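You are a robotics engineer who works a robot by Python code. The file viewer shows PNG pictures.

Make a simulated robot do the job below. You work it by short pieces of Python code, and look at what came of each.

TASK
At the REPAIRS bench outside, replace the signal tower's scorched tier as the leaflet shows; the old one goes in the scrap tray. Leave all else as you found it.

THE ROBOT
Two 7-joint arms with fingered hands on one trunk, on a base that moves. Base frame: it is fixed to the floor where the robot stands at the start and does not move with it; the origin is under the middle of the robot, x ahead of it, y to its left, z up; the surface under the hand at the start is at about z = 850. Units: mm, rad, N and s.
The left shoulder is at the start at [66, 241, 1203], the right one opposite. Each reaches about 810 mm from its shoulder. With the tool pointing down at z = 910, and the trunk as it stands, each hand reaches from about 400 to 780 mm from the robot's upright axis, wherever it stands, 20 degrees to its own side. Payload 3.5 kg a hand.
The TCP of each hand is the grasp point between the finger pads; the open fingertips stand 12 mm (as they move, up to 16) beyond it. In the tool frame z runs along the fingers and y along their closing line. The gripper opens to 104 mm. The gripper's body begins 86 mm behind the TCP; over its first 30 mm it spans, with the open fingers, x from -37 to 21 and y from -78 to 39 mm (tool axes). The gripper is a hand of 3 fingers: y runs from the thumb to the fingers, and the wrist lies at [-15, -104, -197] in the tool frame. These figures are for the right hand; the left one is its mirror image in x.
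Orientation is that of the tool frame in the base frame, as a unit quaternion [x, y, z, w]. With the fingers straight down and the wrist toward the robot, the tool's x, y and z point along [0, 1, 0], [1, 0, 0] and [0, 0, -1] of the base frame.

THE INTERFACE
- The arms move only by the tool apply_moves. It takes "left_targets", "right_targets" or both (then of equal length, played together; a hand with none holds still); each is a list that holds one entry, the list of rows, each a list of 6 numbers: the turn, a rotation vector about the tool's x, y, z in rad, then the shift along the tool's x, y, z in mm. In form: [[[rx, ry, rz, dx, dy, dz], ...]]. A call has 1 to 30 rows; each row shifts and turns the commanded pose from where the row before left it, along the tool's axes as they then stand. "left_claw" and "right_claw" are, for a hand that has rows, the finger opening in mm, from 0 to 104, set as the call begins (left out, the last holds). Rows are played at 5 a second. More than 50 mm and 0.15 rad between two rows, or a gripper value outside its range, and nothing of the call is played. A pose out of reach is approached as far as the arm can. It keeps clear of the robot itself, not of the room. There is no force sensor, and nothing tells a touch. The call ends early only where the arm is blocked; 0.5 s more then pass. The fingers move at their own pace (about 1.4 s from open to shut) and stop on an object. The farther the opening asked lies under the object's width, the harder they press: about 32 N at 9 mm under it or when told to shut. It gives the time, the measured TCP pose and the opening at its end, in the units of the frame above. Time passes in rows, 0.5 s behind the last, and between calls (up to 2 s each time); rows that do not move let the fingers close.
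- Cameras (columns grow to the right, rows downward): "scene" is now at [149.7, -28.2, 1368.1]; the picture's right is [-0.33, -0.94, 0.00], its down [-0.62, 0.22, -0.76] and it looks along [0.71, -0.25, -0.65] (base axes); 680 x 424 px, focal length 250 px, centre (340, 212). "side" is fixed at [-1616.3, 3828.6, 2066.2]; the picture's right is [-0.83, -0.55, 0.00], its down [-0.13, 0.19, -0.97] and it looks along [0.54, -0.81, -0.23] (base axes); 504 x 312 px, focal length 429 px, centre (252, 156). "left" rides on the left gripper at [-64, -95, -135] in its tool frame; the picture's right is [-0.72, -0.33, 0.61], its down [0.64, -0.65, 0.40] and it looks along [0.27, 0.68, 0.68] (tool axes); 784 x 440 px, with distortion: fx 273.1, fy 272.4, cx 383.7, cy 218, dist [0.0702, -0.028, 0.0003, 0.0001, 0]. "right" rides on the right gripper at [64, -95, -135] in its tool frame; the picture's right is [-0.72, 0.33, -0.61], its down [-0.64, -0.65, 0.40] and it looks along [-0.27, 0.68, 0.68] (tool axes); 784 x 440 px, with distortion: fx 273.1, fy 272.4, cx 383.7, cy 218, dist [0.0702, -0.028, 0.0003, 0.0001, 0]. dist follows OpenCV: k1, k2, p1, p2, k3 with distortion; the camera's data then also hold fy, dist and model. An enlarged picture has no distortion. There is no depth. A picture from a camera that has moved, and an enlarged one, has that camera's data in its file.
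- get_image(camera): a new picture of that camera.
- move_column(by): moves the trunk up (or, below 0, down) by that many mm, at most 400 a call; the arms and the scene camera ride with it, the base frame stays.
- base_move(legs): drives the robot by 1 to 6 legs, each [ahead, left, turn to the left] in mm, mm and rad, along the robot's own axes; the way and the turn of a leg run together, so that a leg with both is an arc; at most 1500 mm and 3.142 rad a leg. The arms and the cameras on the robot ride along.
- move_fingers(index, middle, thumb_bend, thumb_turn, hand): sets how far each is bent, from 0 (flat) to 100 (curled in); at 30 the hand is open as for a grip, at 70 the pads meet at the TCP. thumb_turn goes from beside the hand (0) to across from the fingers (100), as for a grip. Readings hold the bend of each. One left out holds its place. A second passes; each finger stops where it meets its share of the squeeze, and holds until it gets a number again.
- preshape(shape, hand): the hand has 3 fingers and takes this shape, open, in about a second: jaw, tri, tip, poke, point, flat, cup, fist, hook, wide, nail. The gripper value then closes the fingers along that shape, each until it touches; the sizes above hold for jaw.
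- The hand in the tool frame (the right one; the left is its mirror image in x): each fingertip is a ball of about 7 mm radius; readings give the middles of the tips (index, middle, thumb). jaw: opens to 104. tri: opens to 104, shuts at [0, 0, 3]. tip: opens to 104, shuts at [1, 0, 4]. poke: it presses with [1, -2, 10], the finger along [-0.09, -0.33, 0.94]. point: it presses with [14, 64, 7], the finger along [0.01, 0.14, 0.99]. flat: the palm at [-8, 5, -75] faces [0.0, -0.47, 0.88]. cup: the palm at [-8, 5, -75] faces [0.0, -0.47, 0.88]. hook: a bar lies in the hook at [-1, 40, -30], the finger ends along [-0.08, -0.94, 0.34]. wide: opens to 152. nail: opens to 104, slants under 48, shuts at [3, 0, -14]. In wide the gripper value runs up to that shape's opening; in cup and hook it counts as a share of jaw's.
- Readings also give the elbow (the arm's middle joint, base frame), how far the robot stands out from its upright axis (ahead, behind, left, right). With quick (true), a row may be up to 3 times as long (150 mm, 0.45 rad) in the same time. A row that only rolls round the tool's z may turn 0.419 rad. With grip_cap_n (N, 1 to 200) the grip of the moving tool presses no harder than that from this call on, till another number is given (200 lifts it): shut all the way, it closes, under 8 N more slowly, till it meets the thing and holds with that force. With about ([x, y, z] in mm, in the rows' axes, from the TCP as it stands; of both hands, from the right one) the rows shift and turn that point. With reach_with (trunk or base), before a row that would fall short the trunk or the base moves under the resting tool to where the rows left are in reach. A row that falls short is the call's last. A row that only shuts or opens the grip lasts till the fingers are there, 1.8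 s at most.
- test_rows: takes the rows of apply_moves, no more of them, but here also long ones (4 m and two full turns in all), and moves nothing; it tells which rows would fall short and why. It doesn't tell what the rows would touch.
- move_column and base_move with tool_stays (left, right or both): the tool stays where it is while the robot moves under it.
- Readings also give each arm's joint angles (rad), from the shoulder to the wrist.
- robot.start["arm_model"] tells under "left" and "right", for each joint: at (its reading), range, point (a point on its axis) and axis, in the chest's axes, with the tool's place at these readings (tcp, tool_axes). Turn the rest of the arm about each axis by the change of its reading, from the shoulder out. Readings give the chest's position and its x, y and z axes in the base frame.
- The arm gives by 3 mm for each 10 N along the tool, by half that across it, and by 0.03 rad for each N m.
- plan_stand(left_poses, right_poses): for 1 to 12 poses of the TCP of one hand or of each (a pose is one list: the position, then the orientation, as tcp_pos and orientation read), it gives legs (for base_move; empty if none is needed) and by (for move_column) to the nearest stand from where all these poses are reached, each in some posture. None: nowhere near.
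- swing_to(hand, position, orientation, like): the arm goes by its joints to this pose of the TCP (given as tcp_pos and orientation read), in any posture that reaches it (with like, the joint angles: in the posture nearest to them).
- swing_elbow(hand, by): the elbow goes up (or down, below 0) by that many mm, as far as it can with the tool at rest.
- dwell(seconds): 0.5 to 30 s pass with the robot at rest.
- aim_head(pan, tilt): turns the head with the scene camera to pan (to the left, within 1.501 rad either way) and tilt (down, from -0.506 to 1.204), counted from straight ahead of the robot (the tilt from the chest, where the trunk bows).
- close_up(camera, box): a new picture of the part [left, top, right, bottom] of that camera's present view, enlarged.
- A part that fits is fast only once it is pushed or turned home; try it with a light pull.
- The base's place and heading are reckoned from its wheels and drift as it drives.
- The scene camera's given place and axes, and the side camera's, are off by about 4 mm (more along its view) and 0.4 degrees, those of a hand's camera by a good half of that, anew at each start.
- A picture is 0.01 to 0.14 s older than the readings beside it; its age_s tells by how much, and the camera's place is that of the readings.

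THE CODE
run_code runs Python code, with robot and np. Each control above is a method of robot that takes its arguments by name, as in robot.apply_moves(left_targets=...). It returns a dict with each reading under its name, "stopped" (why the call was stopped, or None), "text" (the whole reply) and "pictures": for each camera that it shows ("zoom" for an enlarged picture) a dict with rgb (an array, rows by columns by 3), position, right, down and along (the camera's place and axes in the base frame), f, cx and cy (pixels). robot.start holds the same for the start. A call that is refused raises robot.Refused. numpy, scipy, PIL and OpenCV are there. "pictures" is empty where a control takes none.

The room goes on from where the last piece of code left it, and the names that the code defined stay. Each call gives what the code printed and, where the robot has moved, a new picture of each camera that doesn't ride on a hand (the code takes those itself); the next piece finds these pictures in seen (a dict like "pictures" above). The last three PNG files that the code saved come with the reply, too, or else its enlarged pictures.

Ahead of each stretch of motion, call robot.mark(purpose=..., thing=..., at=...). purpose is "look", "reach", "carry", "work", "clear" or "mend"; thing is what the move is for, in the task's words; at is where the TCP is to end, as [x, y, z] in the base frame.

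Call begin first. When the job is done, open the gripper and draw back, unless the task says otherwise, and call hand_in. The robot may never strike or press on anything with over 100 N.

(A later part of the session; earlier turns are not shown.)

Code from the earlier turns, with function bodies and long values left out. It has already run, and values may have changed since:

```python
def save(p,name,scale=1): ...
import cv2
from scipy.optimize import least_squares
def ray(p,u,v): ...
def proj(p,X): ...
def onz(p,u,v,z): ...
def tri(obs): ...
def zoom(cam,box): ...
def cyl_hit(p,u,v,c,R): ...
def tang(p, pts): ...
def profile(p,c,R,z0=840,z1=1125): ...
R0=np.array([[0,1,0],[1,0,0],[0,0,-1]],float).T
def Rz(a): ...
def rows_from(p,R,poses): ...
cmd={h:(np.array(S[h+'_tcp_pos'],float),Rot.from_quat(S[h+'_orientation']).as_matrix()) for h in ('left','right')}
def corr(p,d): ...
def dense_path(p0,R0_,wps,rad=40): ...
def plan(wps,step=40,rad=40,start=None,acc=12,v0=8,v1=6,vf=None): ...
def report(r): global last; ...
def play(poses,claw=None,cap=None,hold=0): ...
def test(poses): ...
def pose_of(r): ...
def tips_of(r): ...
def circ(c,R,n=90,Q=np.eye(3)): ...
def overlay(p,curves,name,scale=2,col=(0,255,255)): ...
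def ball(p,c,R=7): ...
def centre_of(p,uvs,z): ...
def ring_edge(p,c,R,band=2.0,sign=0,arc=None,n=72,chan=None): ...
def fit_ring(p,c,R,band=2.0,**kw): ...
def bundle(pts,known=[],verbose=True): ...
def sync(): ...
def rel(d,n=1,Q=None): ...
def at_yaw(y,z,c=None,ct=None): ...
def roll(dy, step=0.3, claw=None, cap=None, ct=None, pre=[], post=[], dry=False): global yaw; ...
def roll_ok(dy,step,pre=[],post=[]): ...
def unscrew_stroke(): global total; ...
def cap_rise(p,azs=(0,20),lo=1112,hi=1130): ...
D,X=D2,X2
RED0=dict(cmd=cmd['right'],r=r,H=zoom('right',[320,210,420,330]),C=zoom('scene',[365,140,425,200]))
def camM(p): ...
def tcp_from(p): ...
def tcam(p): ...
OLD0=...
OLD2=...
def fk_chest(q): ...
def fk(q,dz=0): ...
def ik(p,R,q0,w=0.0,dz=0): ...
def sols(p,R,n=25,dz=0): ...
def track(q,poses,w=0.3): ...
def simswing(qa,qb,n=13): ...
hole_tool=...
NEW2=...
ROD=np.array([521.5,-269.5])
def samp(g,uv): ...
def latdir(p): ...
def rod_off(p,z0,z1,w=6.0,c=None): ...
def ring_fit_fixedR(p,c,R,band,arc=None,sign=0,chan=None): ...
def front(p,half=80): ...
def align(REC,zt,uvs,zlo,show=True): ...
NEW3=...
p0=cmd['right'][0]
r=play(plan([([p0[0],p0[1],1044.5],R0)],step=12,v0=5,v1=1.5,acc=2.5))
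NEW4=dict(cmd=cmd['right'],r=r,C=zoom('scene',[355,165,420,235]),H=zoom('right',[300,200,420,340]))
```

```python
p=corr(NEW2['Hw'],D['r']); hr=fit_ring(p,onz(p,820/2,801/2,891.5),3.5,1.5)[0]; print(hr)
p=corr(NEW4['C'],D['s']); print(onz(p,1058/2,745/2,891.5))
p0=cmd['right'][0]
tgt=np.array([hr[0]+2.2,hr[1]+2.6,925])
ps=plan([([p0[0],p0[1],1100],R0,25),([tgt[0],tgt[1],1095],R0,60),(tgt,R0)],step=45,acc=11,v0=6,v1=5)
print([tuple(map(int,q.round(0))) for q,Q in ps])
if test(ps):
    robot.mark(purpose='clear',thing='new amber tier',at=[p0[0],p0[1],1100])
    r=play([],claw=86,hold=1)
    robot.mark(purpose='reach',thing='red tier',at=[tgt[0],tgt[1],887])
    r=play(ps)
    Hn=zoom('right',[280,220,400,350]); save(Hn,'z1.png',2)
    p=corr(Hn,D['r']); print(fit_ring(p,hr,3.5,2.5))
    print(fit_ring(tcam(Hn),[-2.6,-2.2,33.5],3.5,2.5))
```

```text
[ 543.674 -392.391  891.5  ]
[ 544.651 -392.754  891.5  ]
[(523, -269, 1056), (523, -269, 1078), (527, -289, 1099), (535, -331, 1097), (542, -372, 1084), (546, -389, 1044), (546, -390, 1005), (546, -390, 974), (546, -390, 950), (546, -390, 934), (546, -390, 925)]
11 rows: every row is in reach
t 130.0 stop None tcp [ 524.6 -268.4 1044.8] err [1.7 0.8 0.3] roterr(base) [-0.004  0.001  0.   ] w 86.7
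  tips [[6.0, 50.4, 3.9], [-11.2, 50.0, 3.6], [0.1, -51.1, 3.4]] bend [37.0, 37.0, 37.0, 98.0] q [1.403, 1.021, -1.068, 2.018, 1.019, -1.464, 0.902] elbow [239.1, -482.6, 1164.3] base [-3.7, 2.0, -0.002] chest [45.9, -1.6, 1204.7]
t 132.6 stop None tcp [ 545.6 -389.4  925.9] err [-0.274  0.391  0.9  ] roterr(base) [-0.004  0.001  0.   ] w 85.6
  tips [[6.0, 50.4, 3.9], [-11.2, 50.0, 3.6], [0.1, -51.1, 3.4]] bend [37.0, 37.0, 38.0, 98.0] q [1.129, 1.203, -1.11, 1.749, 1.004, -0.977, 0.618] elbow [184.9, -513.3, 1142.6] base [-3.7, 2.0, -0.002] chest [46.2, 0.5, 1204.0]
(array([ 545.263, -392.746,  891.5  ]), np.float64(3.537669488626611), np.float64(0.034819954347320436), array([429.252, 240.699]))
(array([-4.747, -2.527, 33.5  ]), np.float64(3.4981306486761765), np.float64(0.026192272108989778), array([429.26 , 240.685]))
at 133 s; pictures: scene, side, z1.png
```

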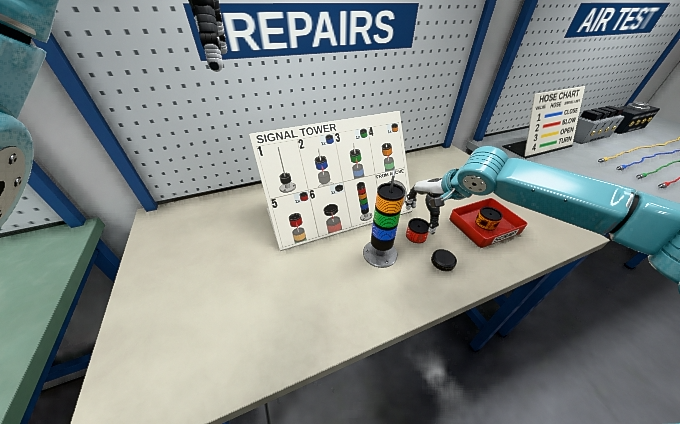

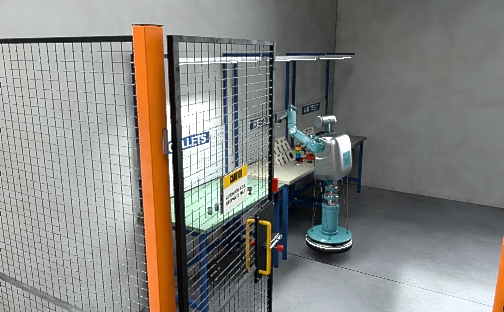

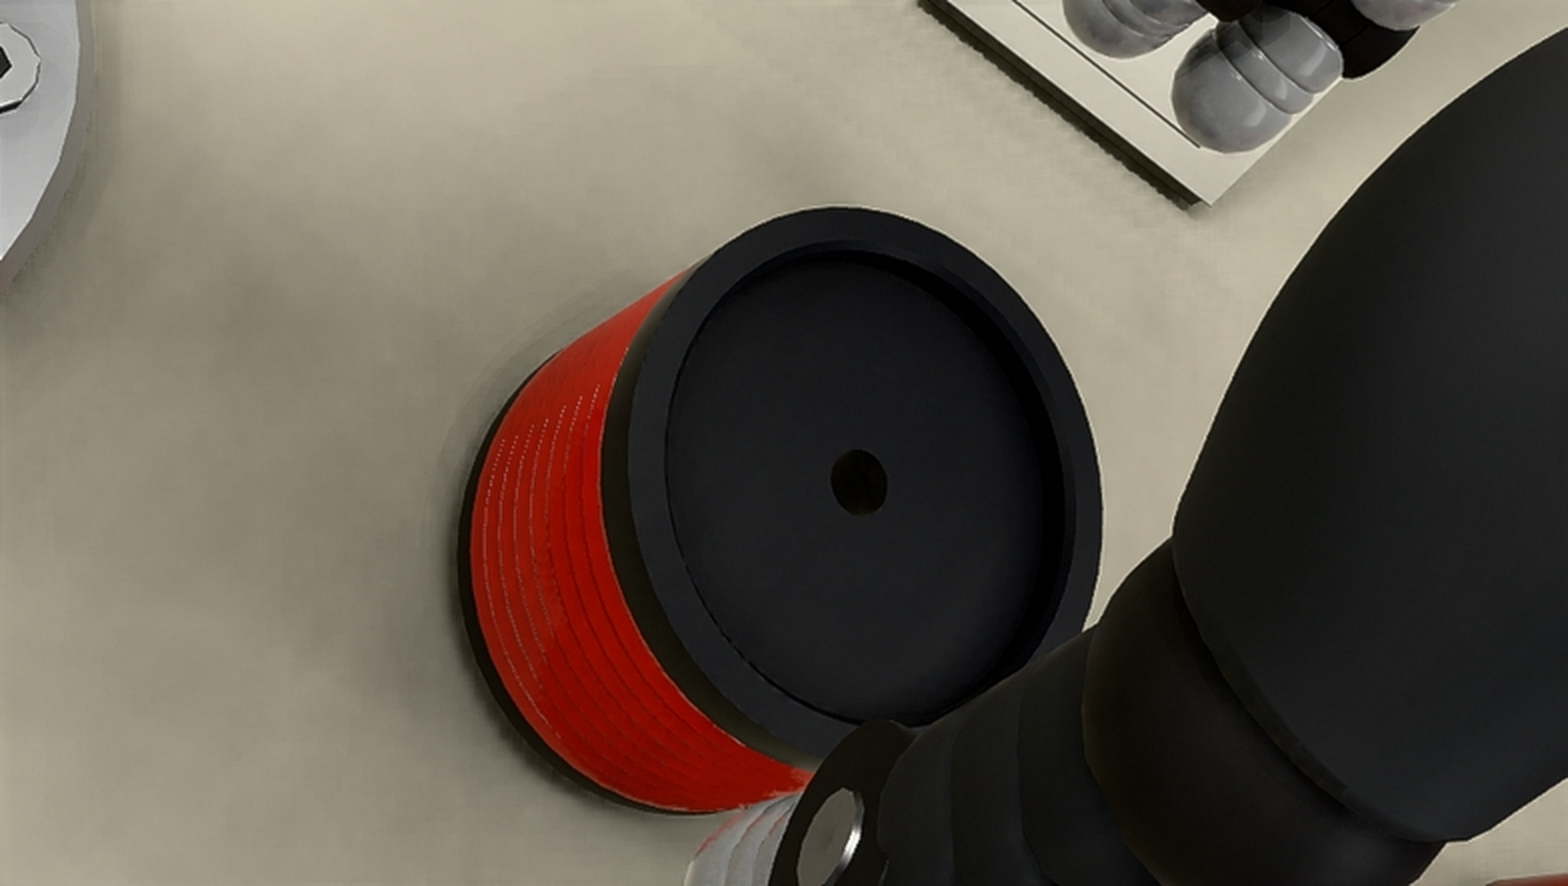

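```python
tgt=cmd['right'][0]+[0,-1.2,0]; tgt[2]=887
robot.mark(purpose='reach',thing='red tier',at=list(tgt))
r=play(plan([(tgt,R0)],step=16,v0=8,v1=3,acc=6),claw=76)
Hn=zoom('right',[300,200,420,340]); h=hole_tool(Hn,(920/2,479/2)); print(h)
if np.linalg.norm(h[0][:2]-[-3.5,-2.2])<2.2 and h[2]<0.1:
    robot.mark(purpose='work',thing='red tier',at=list(tgt))
    r=play([],claw=0,cap=20,hold=1)
    Hn=zoom('right',[300,200,420,340]); h=hole_tool(Hn,(920/2,479/2)); print(h)
    t2=np.array([522.9-(h[0][1]+2.5),-269.2-(h[0][0]+2.95),1163])
    ps=plan([(tgt+[0,0,120],R0,40),([541,-380,1166],R0,70),(t2,R0)],step=48,acc=11,v0=6,v1=3)
    print([tuple(map(int,q.round(0))) for q,Q in ps])
    if test(ps):
        robot.mark(purpose='carry',thing='red tier',at=[t2[0],t2[1],1089])
        r=play(ps)
        RED3=dict(cmd=cmd['right'],r=r,C=zoom('scene',[360,115,430,205]),L=zoom('left',[700,60,784,220]),Hw=zoom('right',[230,200,420,380]))
        save(RED3['Hw'],'z1.png',2); save(RED3['C'],'z2.png',2); save(RED3['L'],'z3.png',2)
```

```text
t 133.8 stop None tcp [ 545.9 -390.4  889.1] err [0.026 0.591 2.1  ] roterr(base) [-0.004  0.001  0.   ] w 75.4
  tips [[5.1, 45.4, 3.6], [-11.5, 45.4, 3.7], [0.0, -46.4, 2.5]] bend [41.0, 41.0, 41.0, 99.0] q [1.061, 1.178, -1.131, 1.698, 0.951, -0.892, 0.632] elbow [184.7, -511.1, 1130.9] base [-3.7, 2.0, -0.002] chest [46.1, 0.5, 1204.0]
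(array([-3.537, -2.253, -4.5  ]), np.float64(2.715118755631391), np.float64(0.41025012802835414), array([459.705, 239.155]))
at 134 s; pictures: scene, side, 236_zoom.png
```

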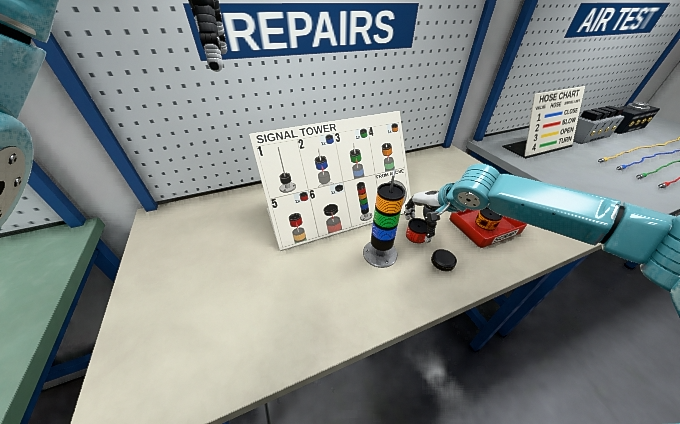

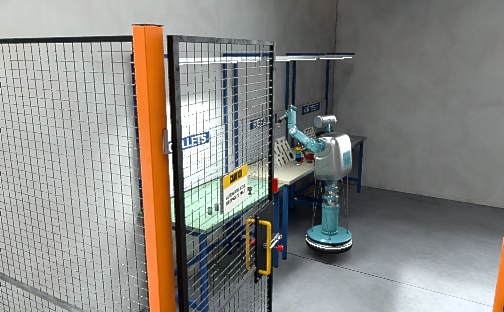

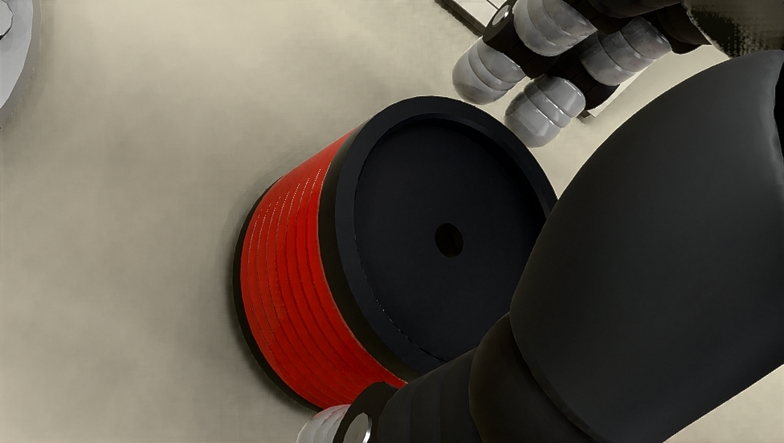

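```python
print(hole_tool(Hn,(449,240),z=-3))
robot.mark(purpose='work',thing='red tier',at=list(tgt))
r=play([],claw=0,cap=20,hold=1)
Hn=zoom('right',[300,200,420,340]); h=hole_tool(Hn,(449,241),z=-3); print(h)
t2=np.array([522.9-(h[0][1]+2.5),-269.2-(h[0][0]+2.95),1164])
ps=plan([(tgt+[0,0,120],R0,40),([541,-380,1168],R0,70),(t2,R0)],step=48,acc=11,v0=6,v1=3)
print(t2,[tuple(map(int,q.round(0))) for q,Q in ps])
if test(ps) and h[2]<0.1:
    robot.mark(purpose='carry',thing='red tier',at=[t2[0],t2[1],1089])
    r=play(ps)
    RED3=dict(cmd=cmd['right'],r=r,C=zoom('scene',[360,115,430,205]),L=zoom('left',[700,60,784,220]),Hw=zoom('right',[230,200,420,380]))
    save(RED3['Hw'],'z1.png',2); save(RED3['C'],'z2.png',2); save(RED3['L'],'z3.png',2)
```

```text
(array([-2.094, -2.958, -3.   ]), np.float64(3.526321360565867), np.float64(0.03226195501851836), array([448.826, 239.732]))
t 135.3 stop None tcp [ 545.8 -390.4  889.1] err [-0.074  0.591  2.1  ] roterr(base) [-0.004  0.001  0.   ] w 50.2
  tips [[5.7, 31.0, 3.7], [-11.0, 29.8, 3.5], [-0.4, -34.7, 3.2]] bend [52.0, 52.0, 50.0, 100.0] q [1.061, 1.178, -1.131, 1.698, 0.951, -0.892, 0.634] elbow [184.7, -511.1, 1130.9] base [-3.7, 2.0, -0.002] chest [46.1, 0.5, 1204.0]
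(array([-2.598, -3.262, -3.   ]), np.float64(3.5296040158102175), np.float64(0.03118255803600234), array([450.134, 242.396]))
[ 523.662 -269.552 1164.   ] [(546, -391, 898), (546, -391, 917), (546, -391, 947), (546, -391, 986), (545, -389, 1030), (544, -386, 1074), (542, -382, 1118), (539, -362, 1151), (534, -333, 1164), (530, -307, 1165), (527, -288, 1165), (525, -276, 1164), (524, -270, 1164)]
13 rows: every row is in reach
t 138.3 stop None tcp [ 523.2 -269.5 1165.2] err [-0.462  0.052  1.2  ] roterr(base) [-0.004  0.001  0.   ] w 46.2
  tips [[6.3, 30.0, 4.8], [-11.5, 29.0, 4.0], [-0.4, -34.7, 3.2]] bend [53.0, 53.0, 53.0, 100.0] q [1.677, 0.923, -0.981, 1.876, 1.21, -1.71, 0.808] elbow [268.1, -467.8, 1212.3] base [-3.7, 2.0, -0.002] chest [46.3, 0.1, 1203.6]
at 138 s; pictures: scene, side, z1.png, z2.png, z3.png
```

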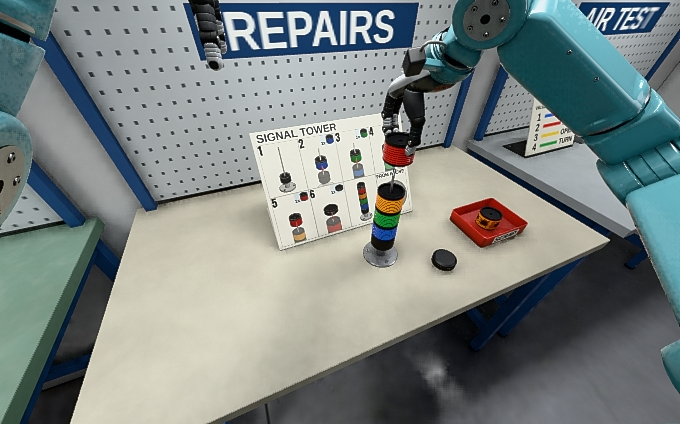

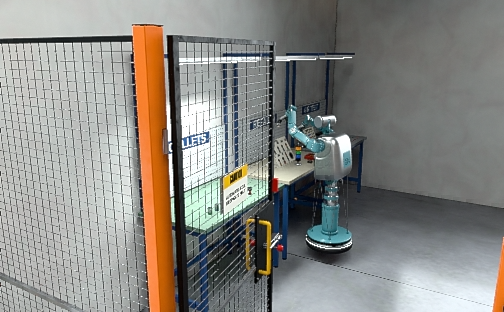

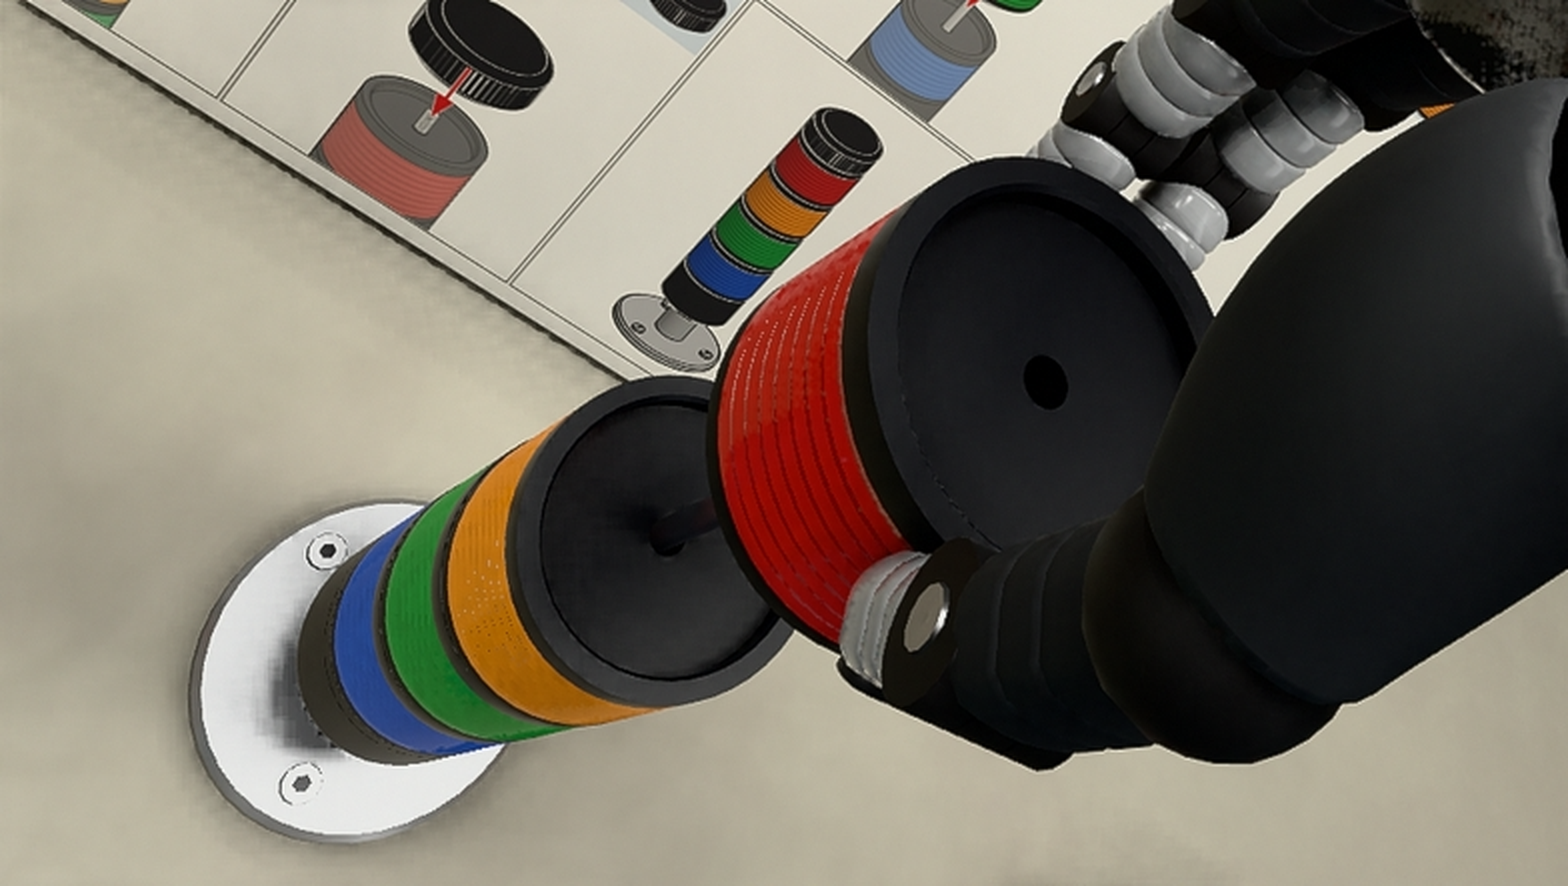

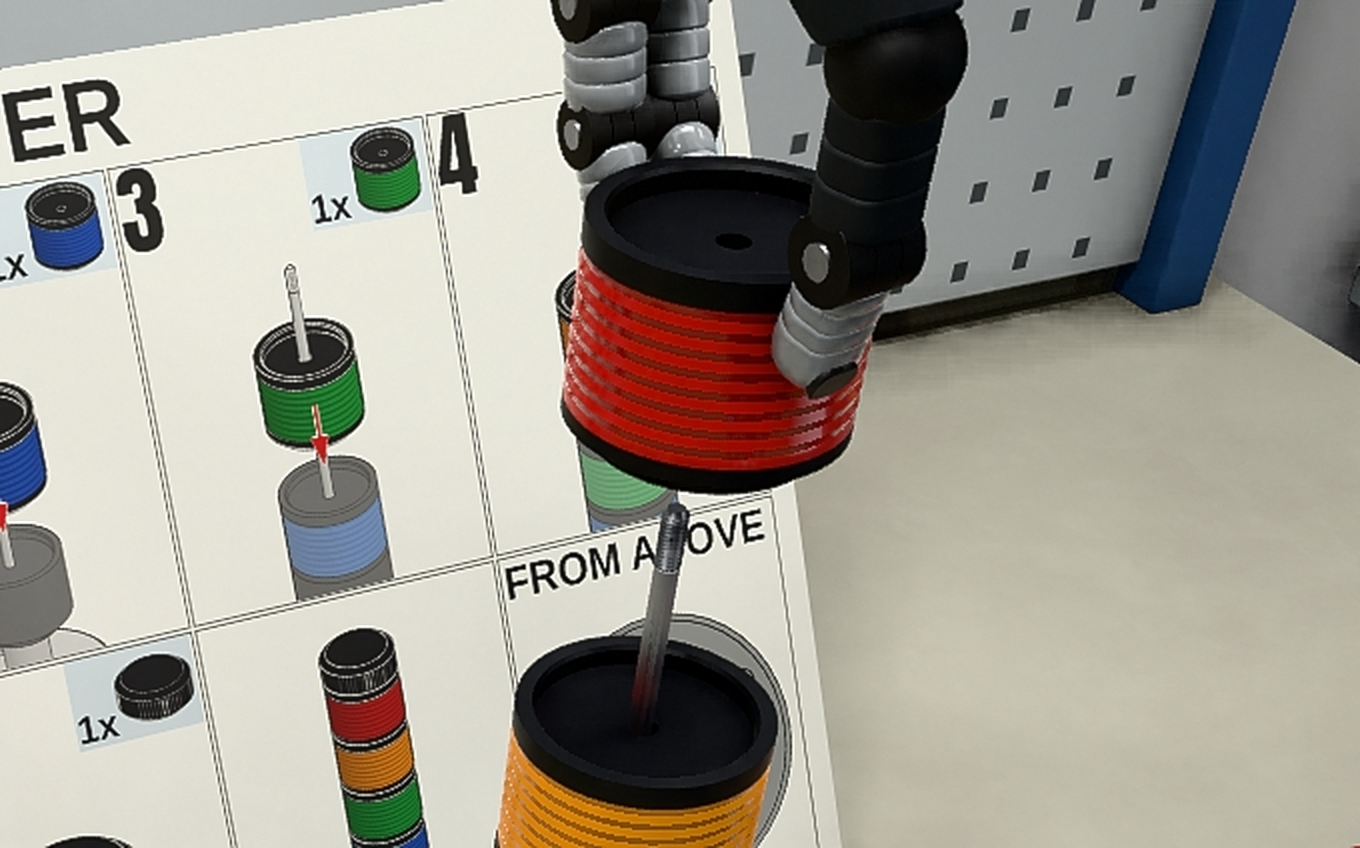

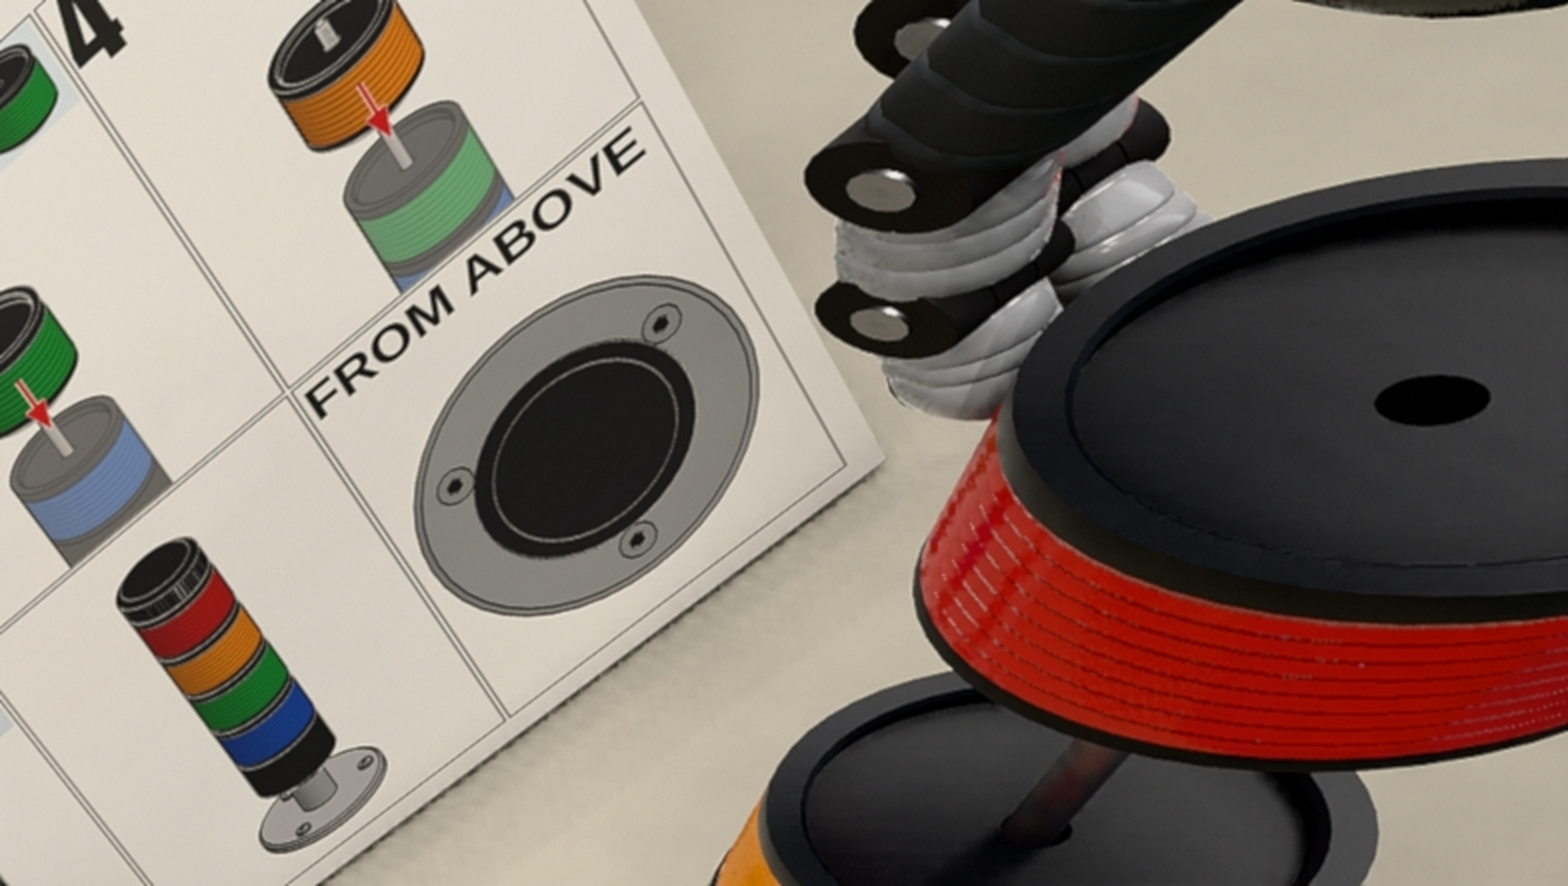

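```python
def align(REC,zt,uvs,zr,show=True):
    res={}
    for k,cam in (('C','s'),('Hw','r'),('L','l')):
        if k not in REC: continue
        p=corr(REC[k],D[cam]); n,d=latdir(p)
        ro=rod_off(p,*zr[k]); o=np.median(ro[:,1])
        h=fit_ring(p,onz(p,*uvs[k],zt-5.5),3.5,1.5,chan=lambda g:np.sqrt(g.mean(2)+1))
        b=ring_fit_fixedR(p,np.r_[h[0][:2],zt-42],29,2.0,arc=front(p,70))
        print(k,'rod off %.2f (mad %.2f)'%(o,np.median(abs(ro[:,1]-o))),'hole',h[0],'r %.2f res %.2f'%(h[1],h[2]),'lat %.2f'%((h[0]-np.r_[ROD,0])@n-o),'| bottom',b[0],'res %.2f'%b[1],'lat %.2f'%((b[0]-np.r_[ROD,0])@n-o),'n',n[:2])
        res[k]=(n[:2],(h[0]-np.r_[ROD,0])@n-o,(b[0]-np.r_[ROD,0])@n-o)
        if show: overlay(p,[circ(h[0],h[1]),circ(b[0],29),np.array([np.r_[ROD,z]+n*(s+e) for z,s in ro for e in (-3,3)])],'a%s.png'%k)
    A=np.array([v[0] for v in res.values()])
    top=np.linalg.lstsq(A,[v[1] for v in res.values()],rcond=None)[0]; bot=np.linalg.lstsq(A,[v[2] for v in res.values()],rcond=None)[0]
    print('top off',top,'bottom off',bot); return top,bot
align(RED3,1173,{'C':(734/2,241/2),'Hw':(1046/2,382/2),'L':(1432/2,400/2)},{'C':(1082,1092),'Hw':(1055,1068),'L':(1055,1066)})
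```

```text
C rod off -0.05 (mad 0.10) hole [ 519.533 -270.978 1167.5  ] r 3.42 res 0.12 lat -2.27 | bottom [ 517.141 -270.376 1131.   ] res 0.34 lat -3.08 n [0.549 0.836]
Hw rod off -0.10 (mad 0.30) hole [ 519.76  -271.003 1167.5  ] r 3.45 res 0.05 lat -2.13 | bottom [ 519.392 -271.068 1131.   ] res 0.06 lat -2.39 n [0.572 0.82 ]
L rod off -0.05 (mad 0.05) hole [ 519.735 -269.506 1167.5  ] r 3.39 res 0.04 lat -1.65 | bottom [ 519.446 -269.507 1131.   ] res 0.06 lat -1.92 n [0.96 0.28]
top off [-1.168 -1.864] bottom off [-1.275 -2.445]
at 138 s; pictures: aC.png, aHw.png, aL.png
```

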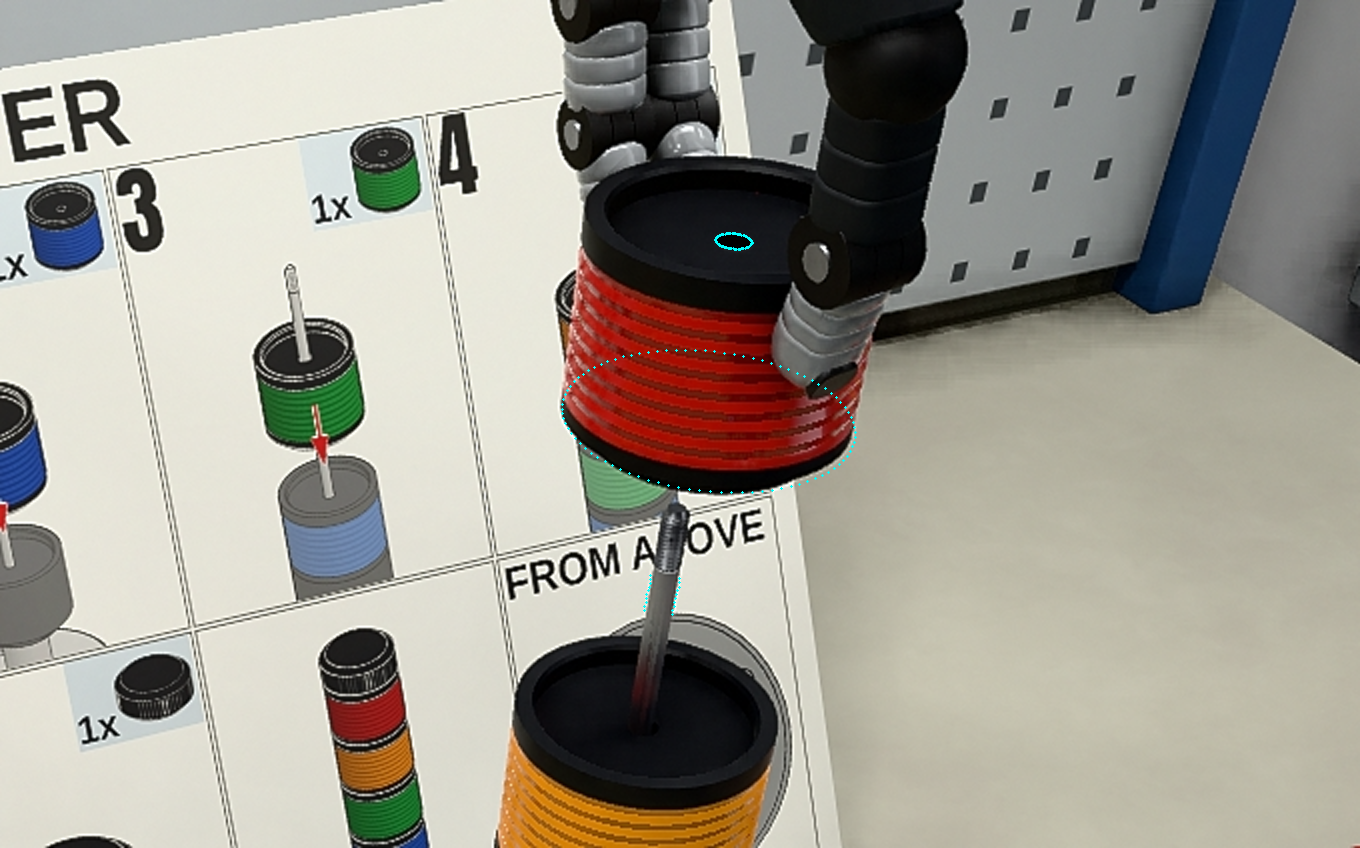

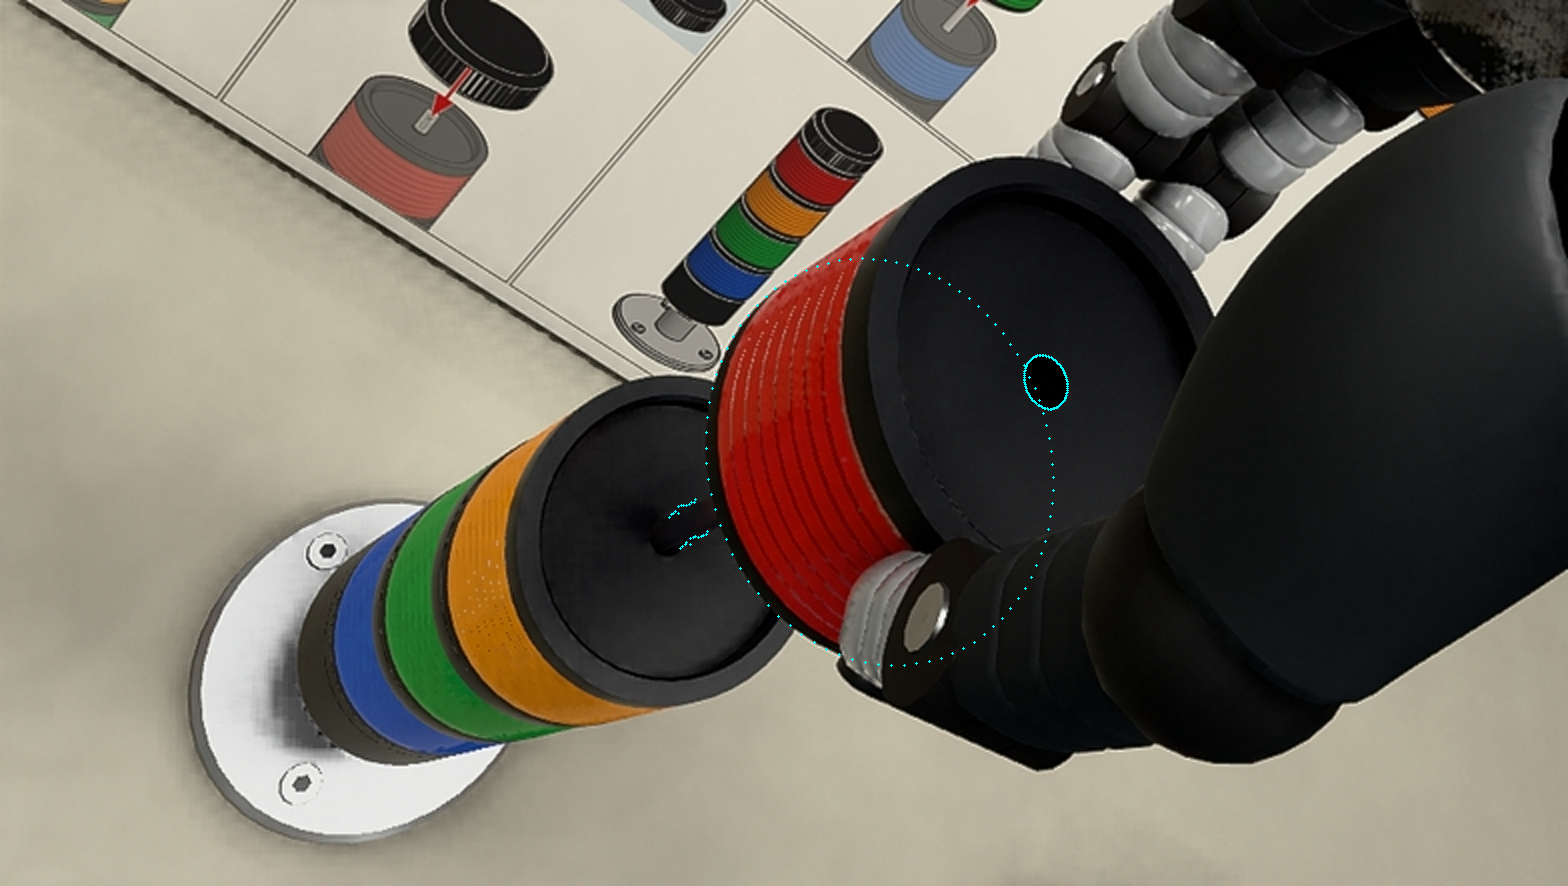

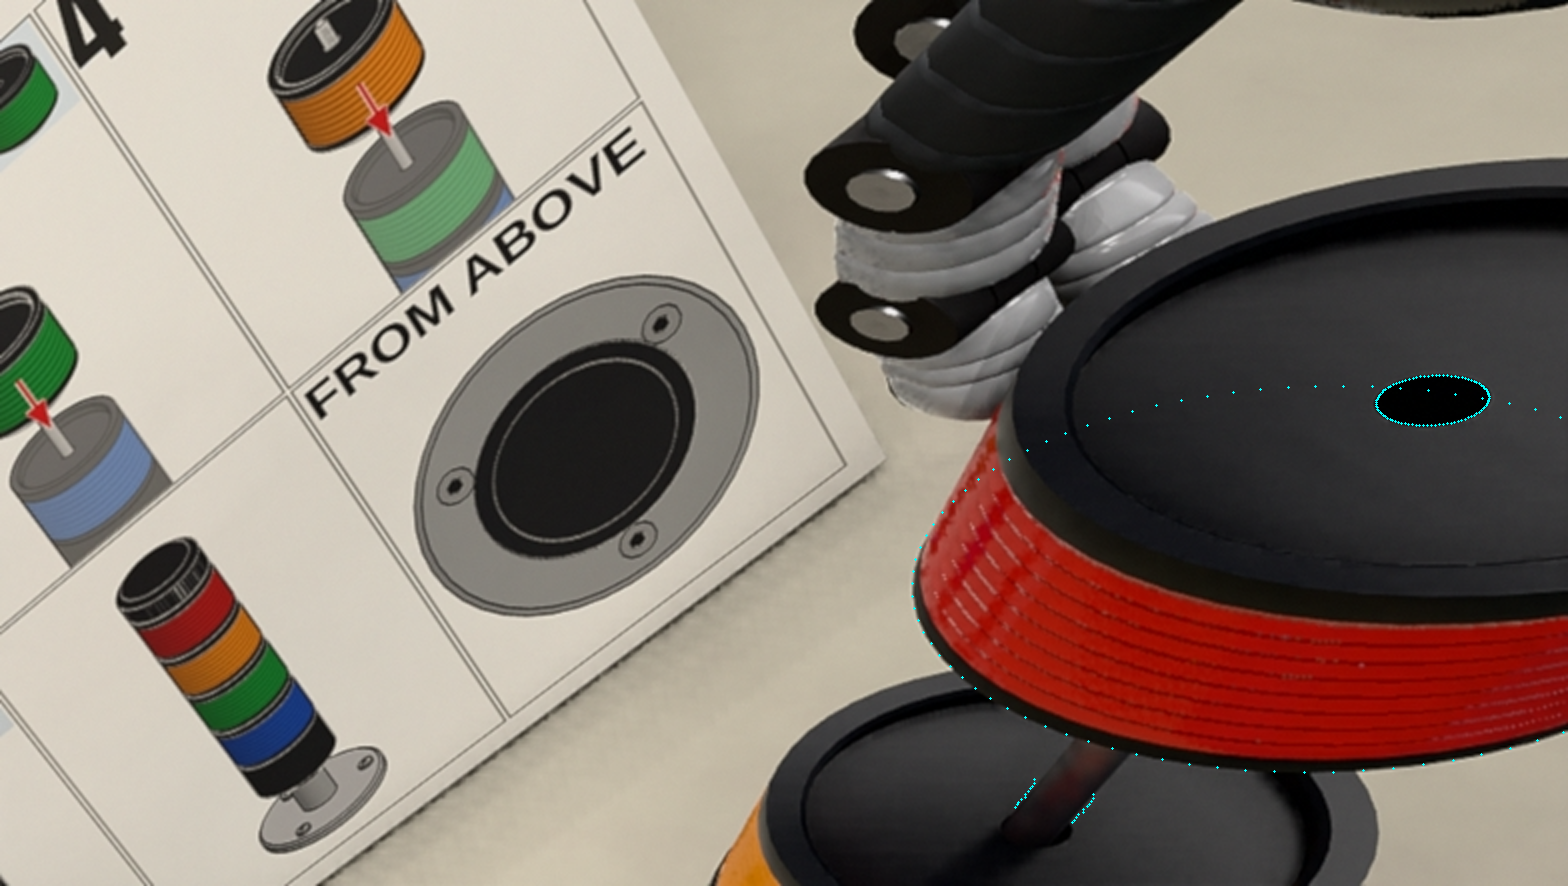

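```python
p0=cmd['right'][0]+[1.1,1.6,0]
robot.mark(purpose='carry',thing='red tier',at=[p0[0],p0[1],1089])
r=play([(p0-[0,0,dz],R0) for dz in (4,9,13)])
RED4=dict(cmd=cmd['right'],r=r,C=zoom('scene',[360,115,430,205]),L=zoom('left',[700,60,784,220]),Hw=zoom('right',[230,200,420,380]))
g=np.r_[ROD,1160-5.5]
uvs={'C':tuple(proj(corr(RED4['C'],D['s']),g)[0]),'L':tuple(proj(corr(RED4['L'],D['l']),g+[-0.3,1,0])[0]),'Hw':(1046/2,382/2)}
top,bot=align(RED4,1160,uvs,{'C':(1066,1082),'Hw':(1053,1058),'L':(1053,1060)})
```

```text
t 139.2 stop None tcp [ 525.5 -268.1 1152.3] err [ 0.738 -0.148  1.3  ] roterr(base) [-0.004  0.001  0.   ] w 46.2
  tips [[6.3, 30.0, 4.8], [-11.5, 29.0, 4.0], [-0.4, -34.7, 3.2]] bend [53.0, 53.0, 53.0, 100.0] q [1.649, 0.929, -0.988, 1.892, 1.192, -1.688, 0.819] elbow [265.0, -469.9, 1206.0] base [-3.7, 2.0, -0.002] chest [46.3, -0.0, 1203.6]
C rod off -0.03 (mad 0.12) hole [ 522.822 -270.419 1154.5  ] r 3.43 res 0.10 lat -0.02 | bottom [ 520.969 -268.747 1118.   ] res 0.39 lat 0.36 n [0.549 0.836]
Hw rod off -0.95 (mad 0.10) hole [ 521.54  -270.124 1154.5  ] r 3.47 res 0.05 lat 0.47 | bottom [ 522.362 -270.8   1118.   ] res 0.13 lat 0.40 n [0.584 0.812]
L rod off -0.15 (mad 0.10) hole [ 521.731 -268.583 1154.5  ] r 3.39 res 0.04 lat 0.63 | bottom [ 521.387 -268.424 1118.   ] res 0.06 lat 0.34 n [0.96 0.28]
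top off [ 0.742 -0.244] bottom off [0.28 0.27]
at 139 s; pictures: scene, side, aC.png, aHw.png, aL.png
```

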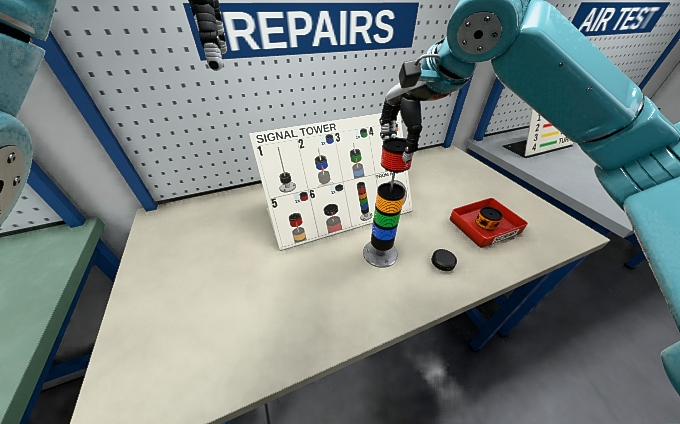

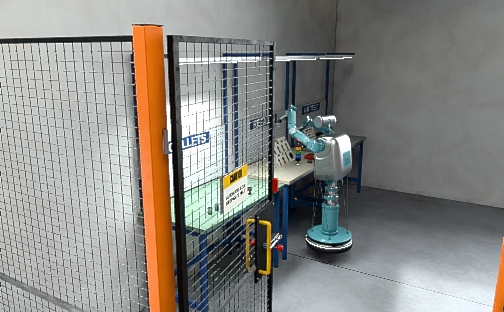

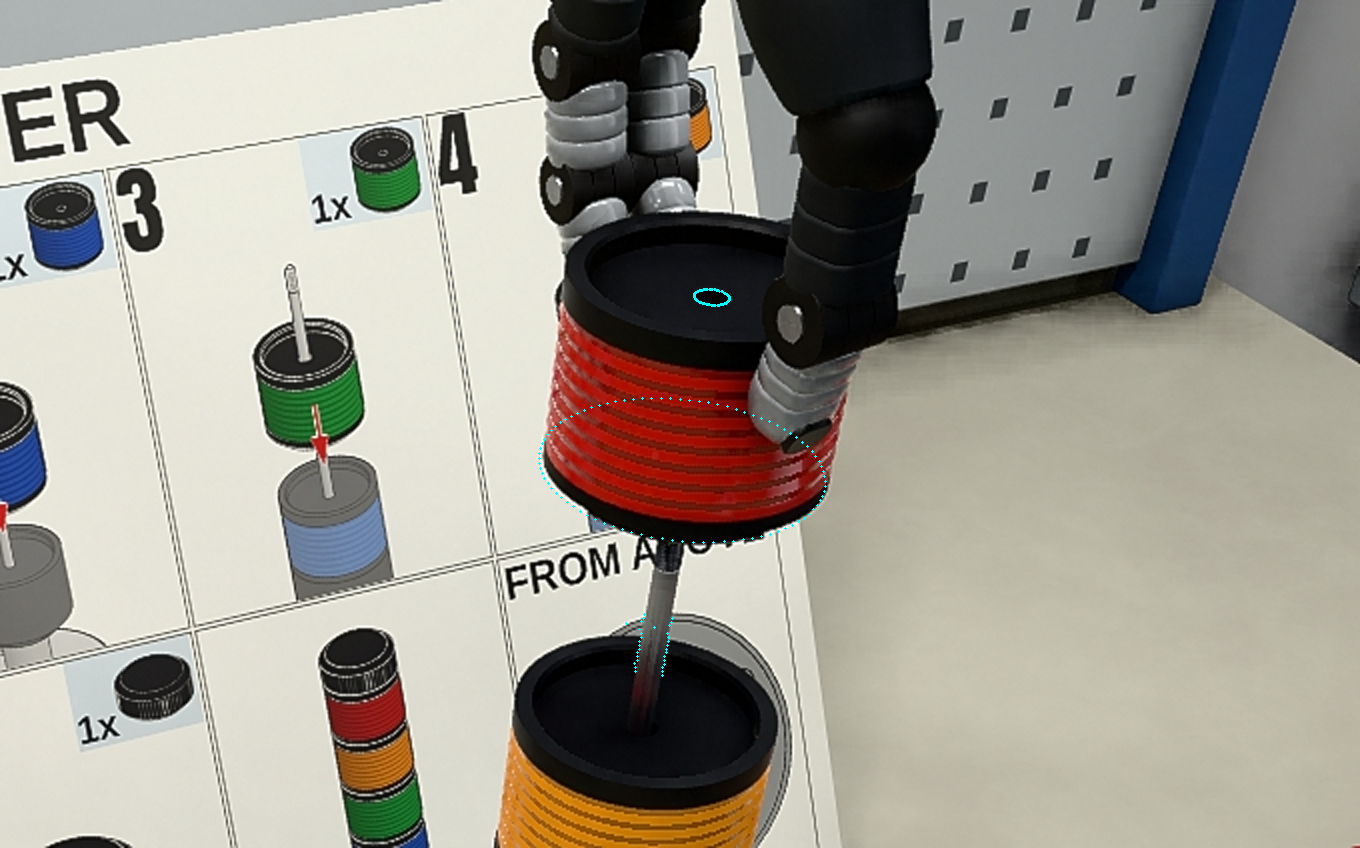

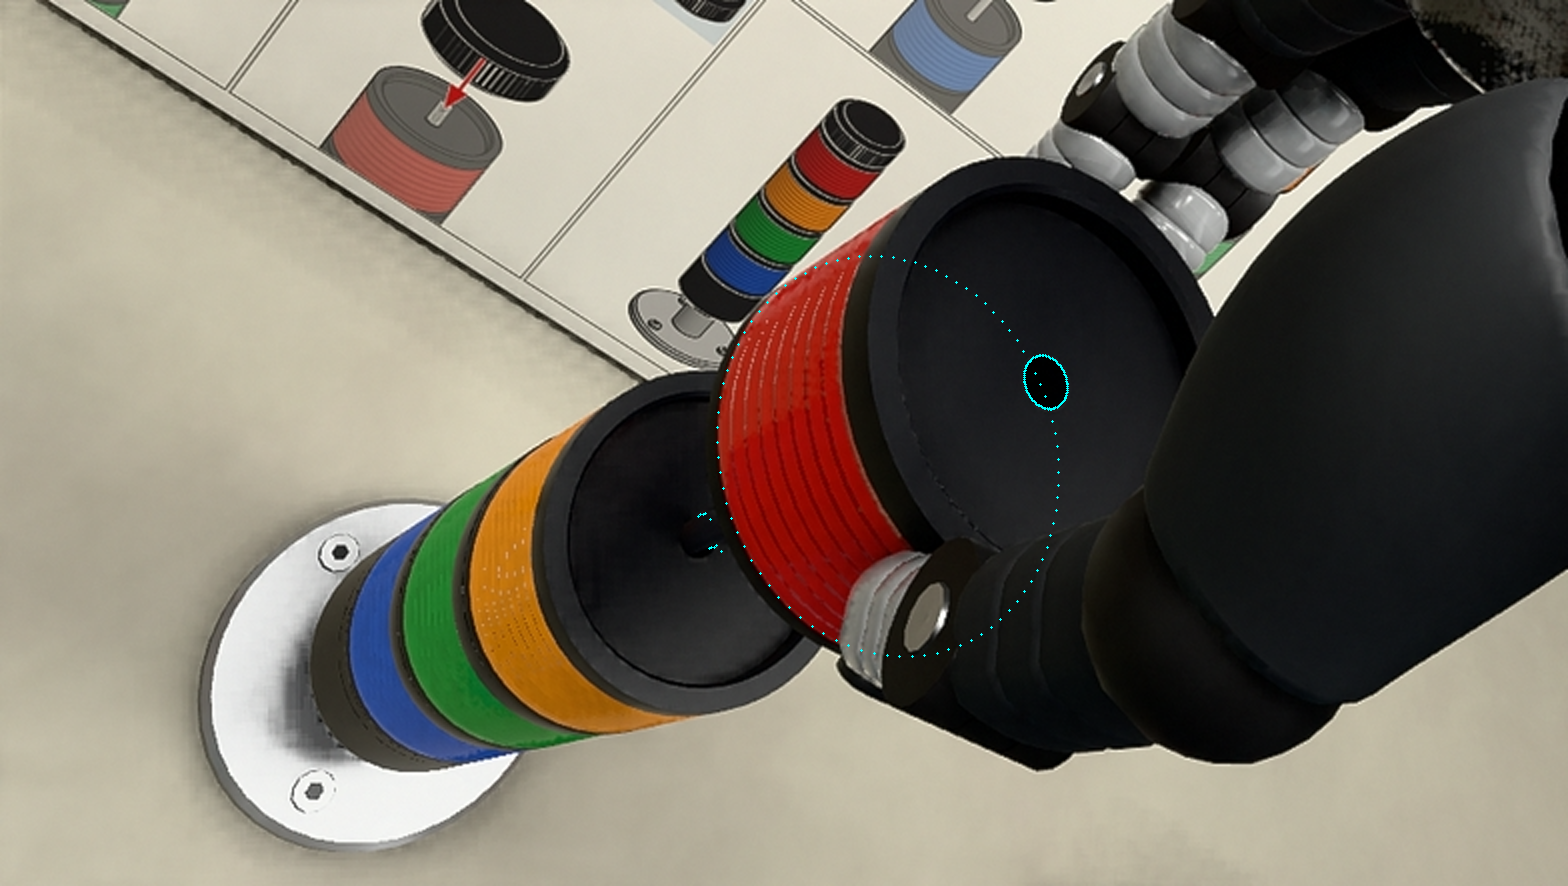

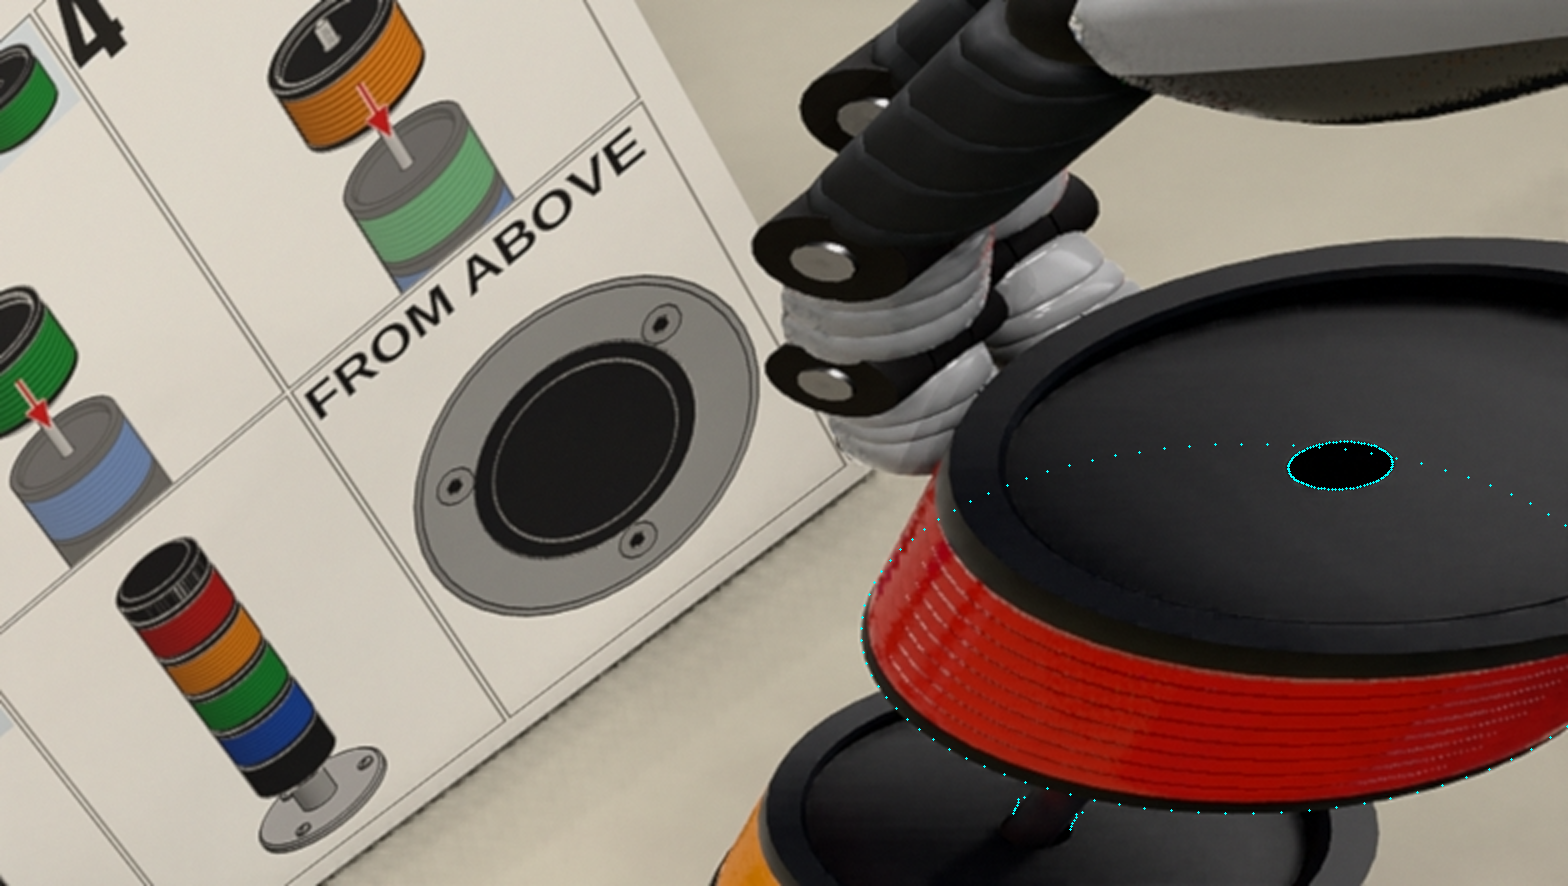

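```python
p0=cmd['right'][0]+[-0.4,-0.1,0]
r=play([(p0-[0,0,dz],R0) for dz in (3,6,9,13)])
if r['right_tcp_pos'][2]-cmd['right'][0][2]<3.3:
    r=play(plan([([p0[0],p0[1],1087.3],R0)],step=12,v0=5,v1=1.5,acc=2.5))
RED5=dict(cmd=cmd['right'],r=r,C=zoom('scene',[360,150,420,220]),H=zoom('right',[300,200,420,340]))
for p in (corr(RED5['C'],D['s']),corr(RED5['H'],D['r'])): print(profile(p,ROD,29.3))
print(profile(corr(RED0['C'],D['s']),ROD,29.3))
save(RED5['H'],'z1.png',2); save(RED5['C'],'z2.png',2)
```

```text
t 140.3 stop None tcp [ 524.2 -268.  1139.6] err [-0.162  0.052  1.6  ] roterr(base) [-0.003  0.     0.   ] w 46.2
  tips [[6.3, 30.0, 4.8], [-11.5, 29.0, 4.0], [-0.4, -34.7, 3.2]] bend [53.0, 53.0, 53.0, 100.0] q [1.616, 0.946, -0.991, 1.922, 1.176, -1.663, 0.833] elbow [264.6, -471.7, 1198.8] base [-3.7, 2.0, -0.002] chest [46.4, -0.1, 1203.6]
t 142.4 stop None tcp [ 523.5 -267.  1089.9] err [-0.862  1.052  2.6  ] roterr(base) [ 0.003 -0.006  0.003] w 45.9
  tips [[6.2, 29.1, 3.3], [-11.5, 29.0, 4.0], [-0.4, -34.7, 3.2]] bend [53.0, 53.0, 53.0, 100.0] q [1.496, 0.993, -1.016, 1.988, 1.098, -1.56, 0.871] elbow [252.2, -478.5, 1176.3] base [-3.7, 2.0, -0.002] chest [45.8, 0.3, 1203.7]
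[ 997.  1008.5 1017.5 1050.5 1059.5 1092. ]
[ 933.   965.5  975.5 1008.  1017.  1050.  1058.5 1091.5]
[1060.  1092.5]
at 142 s; pictures: scene, side, z1.png, z2.png
```

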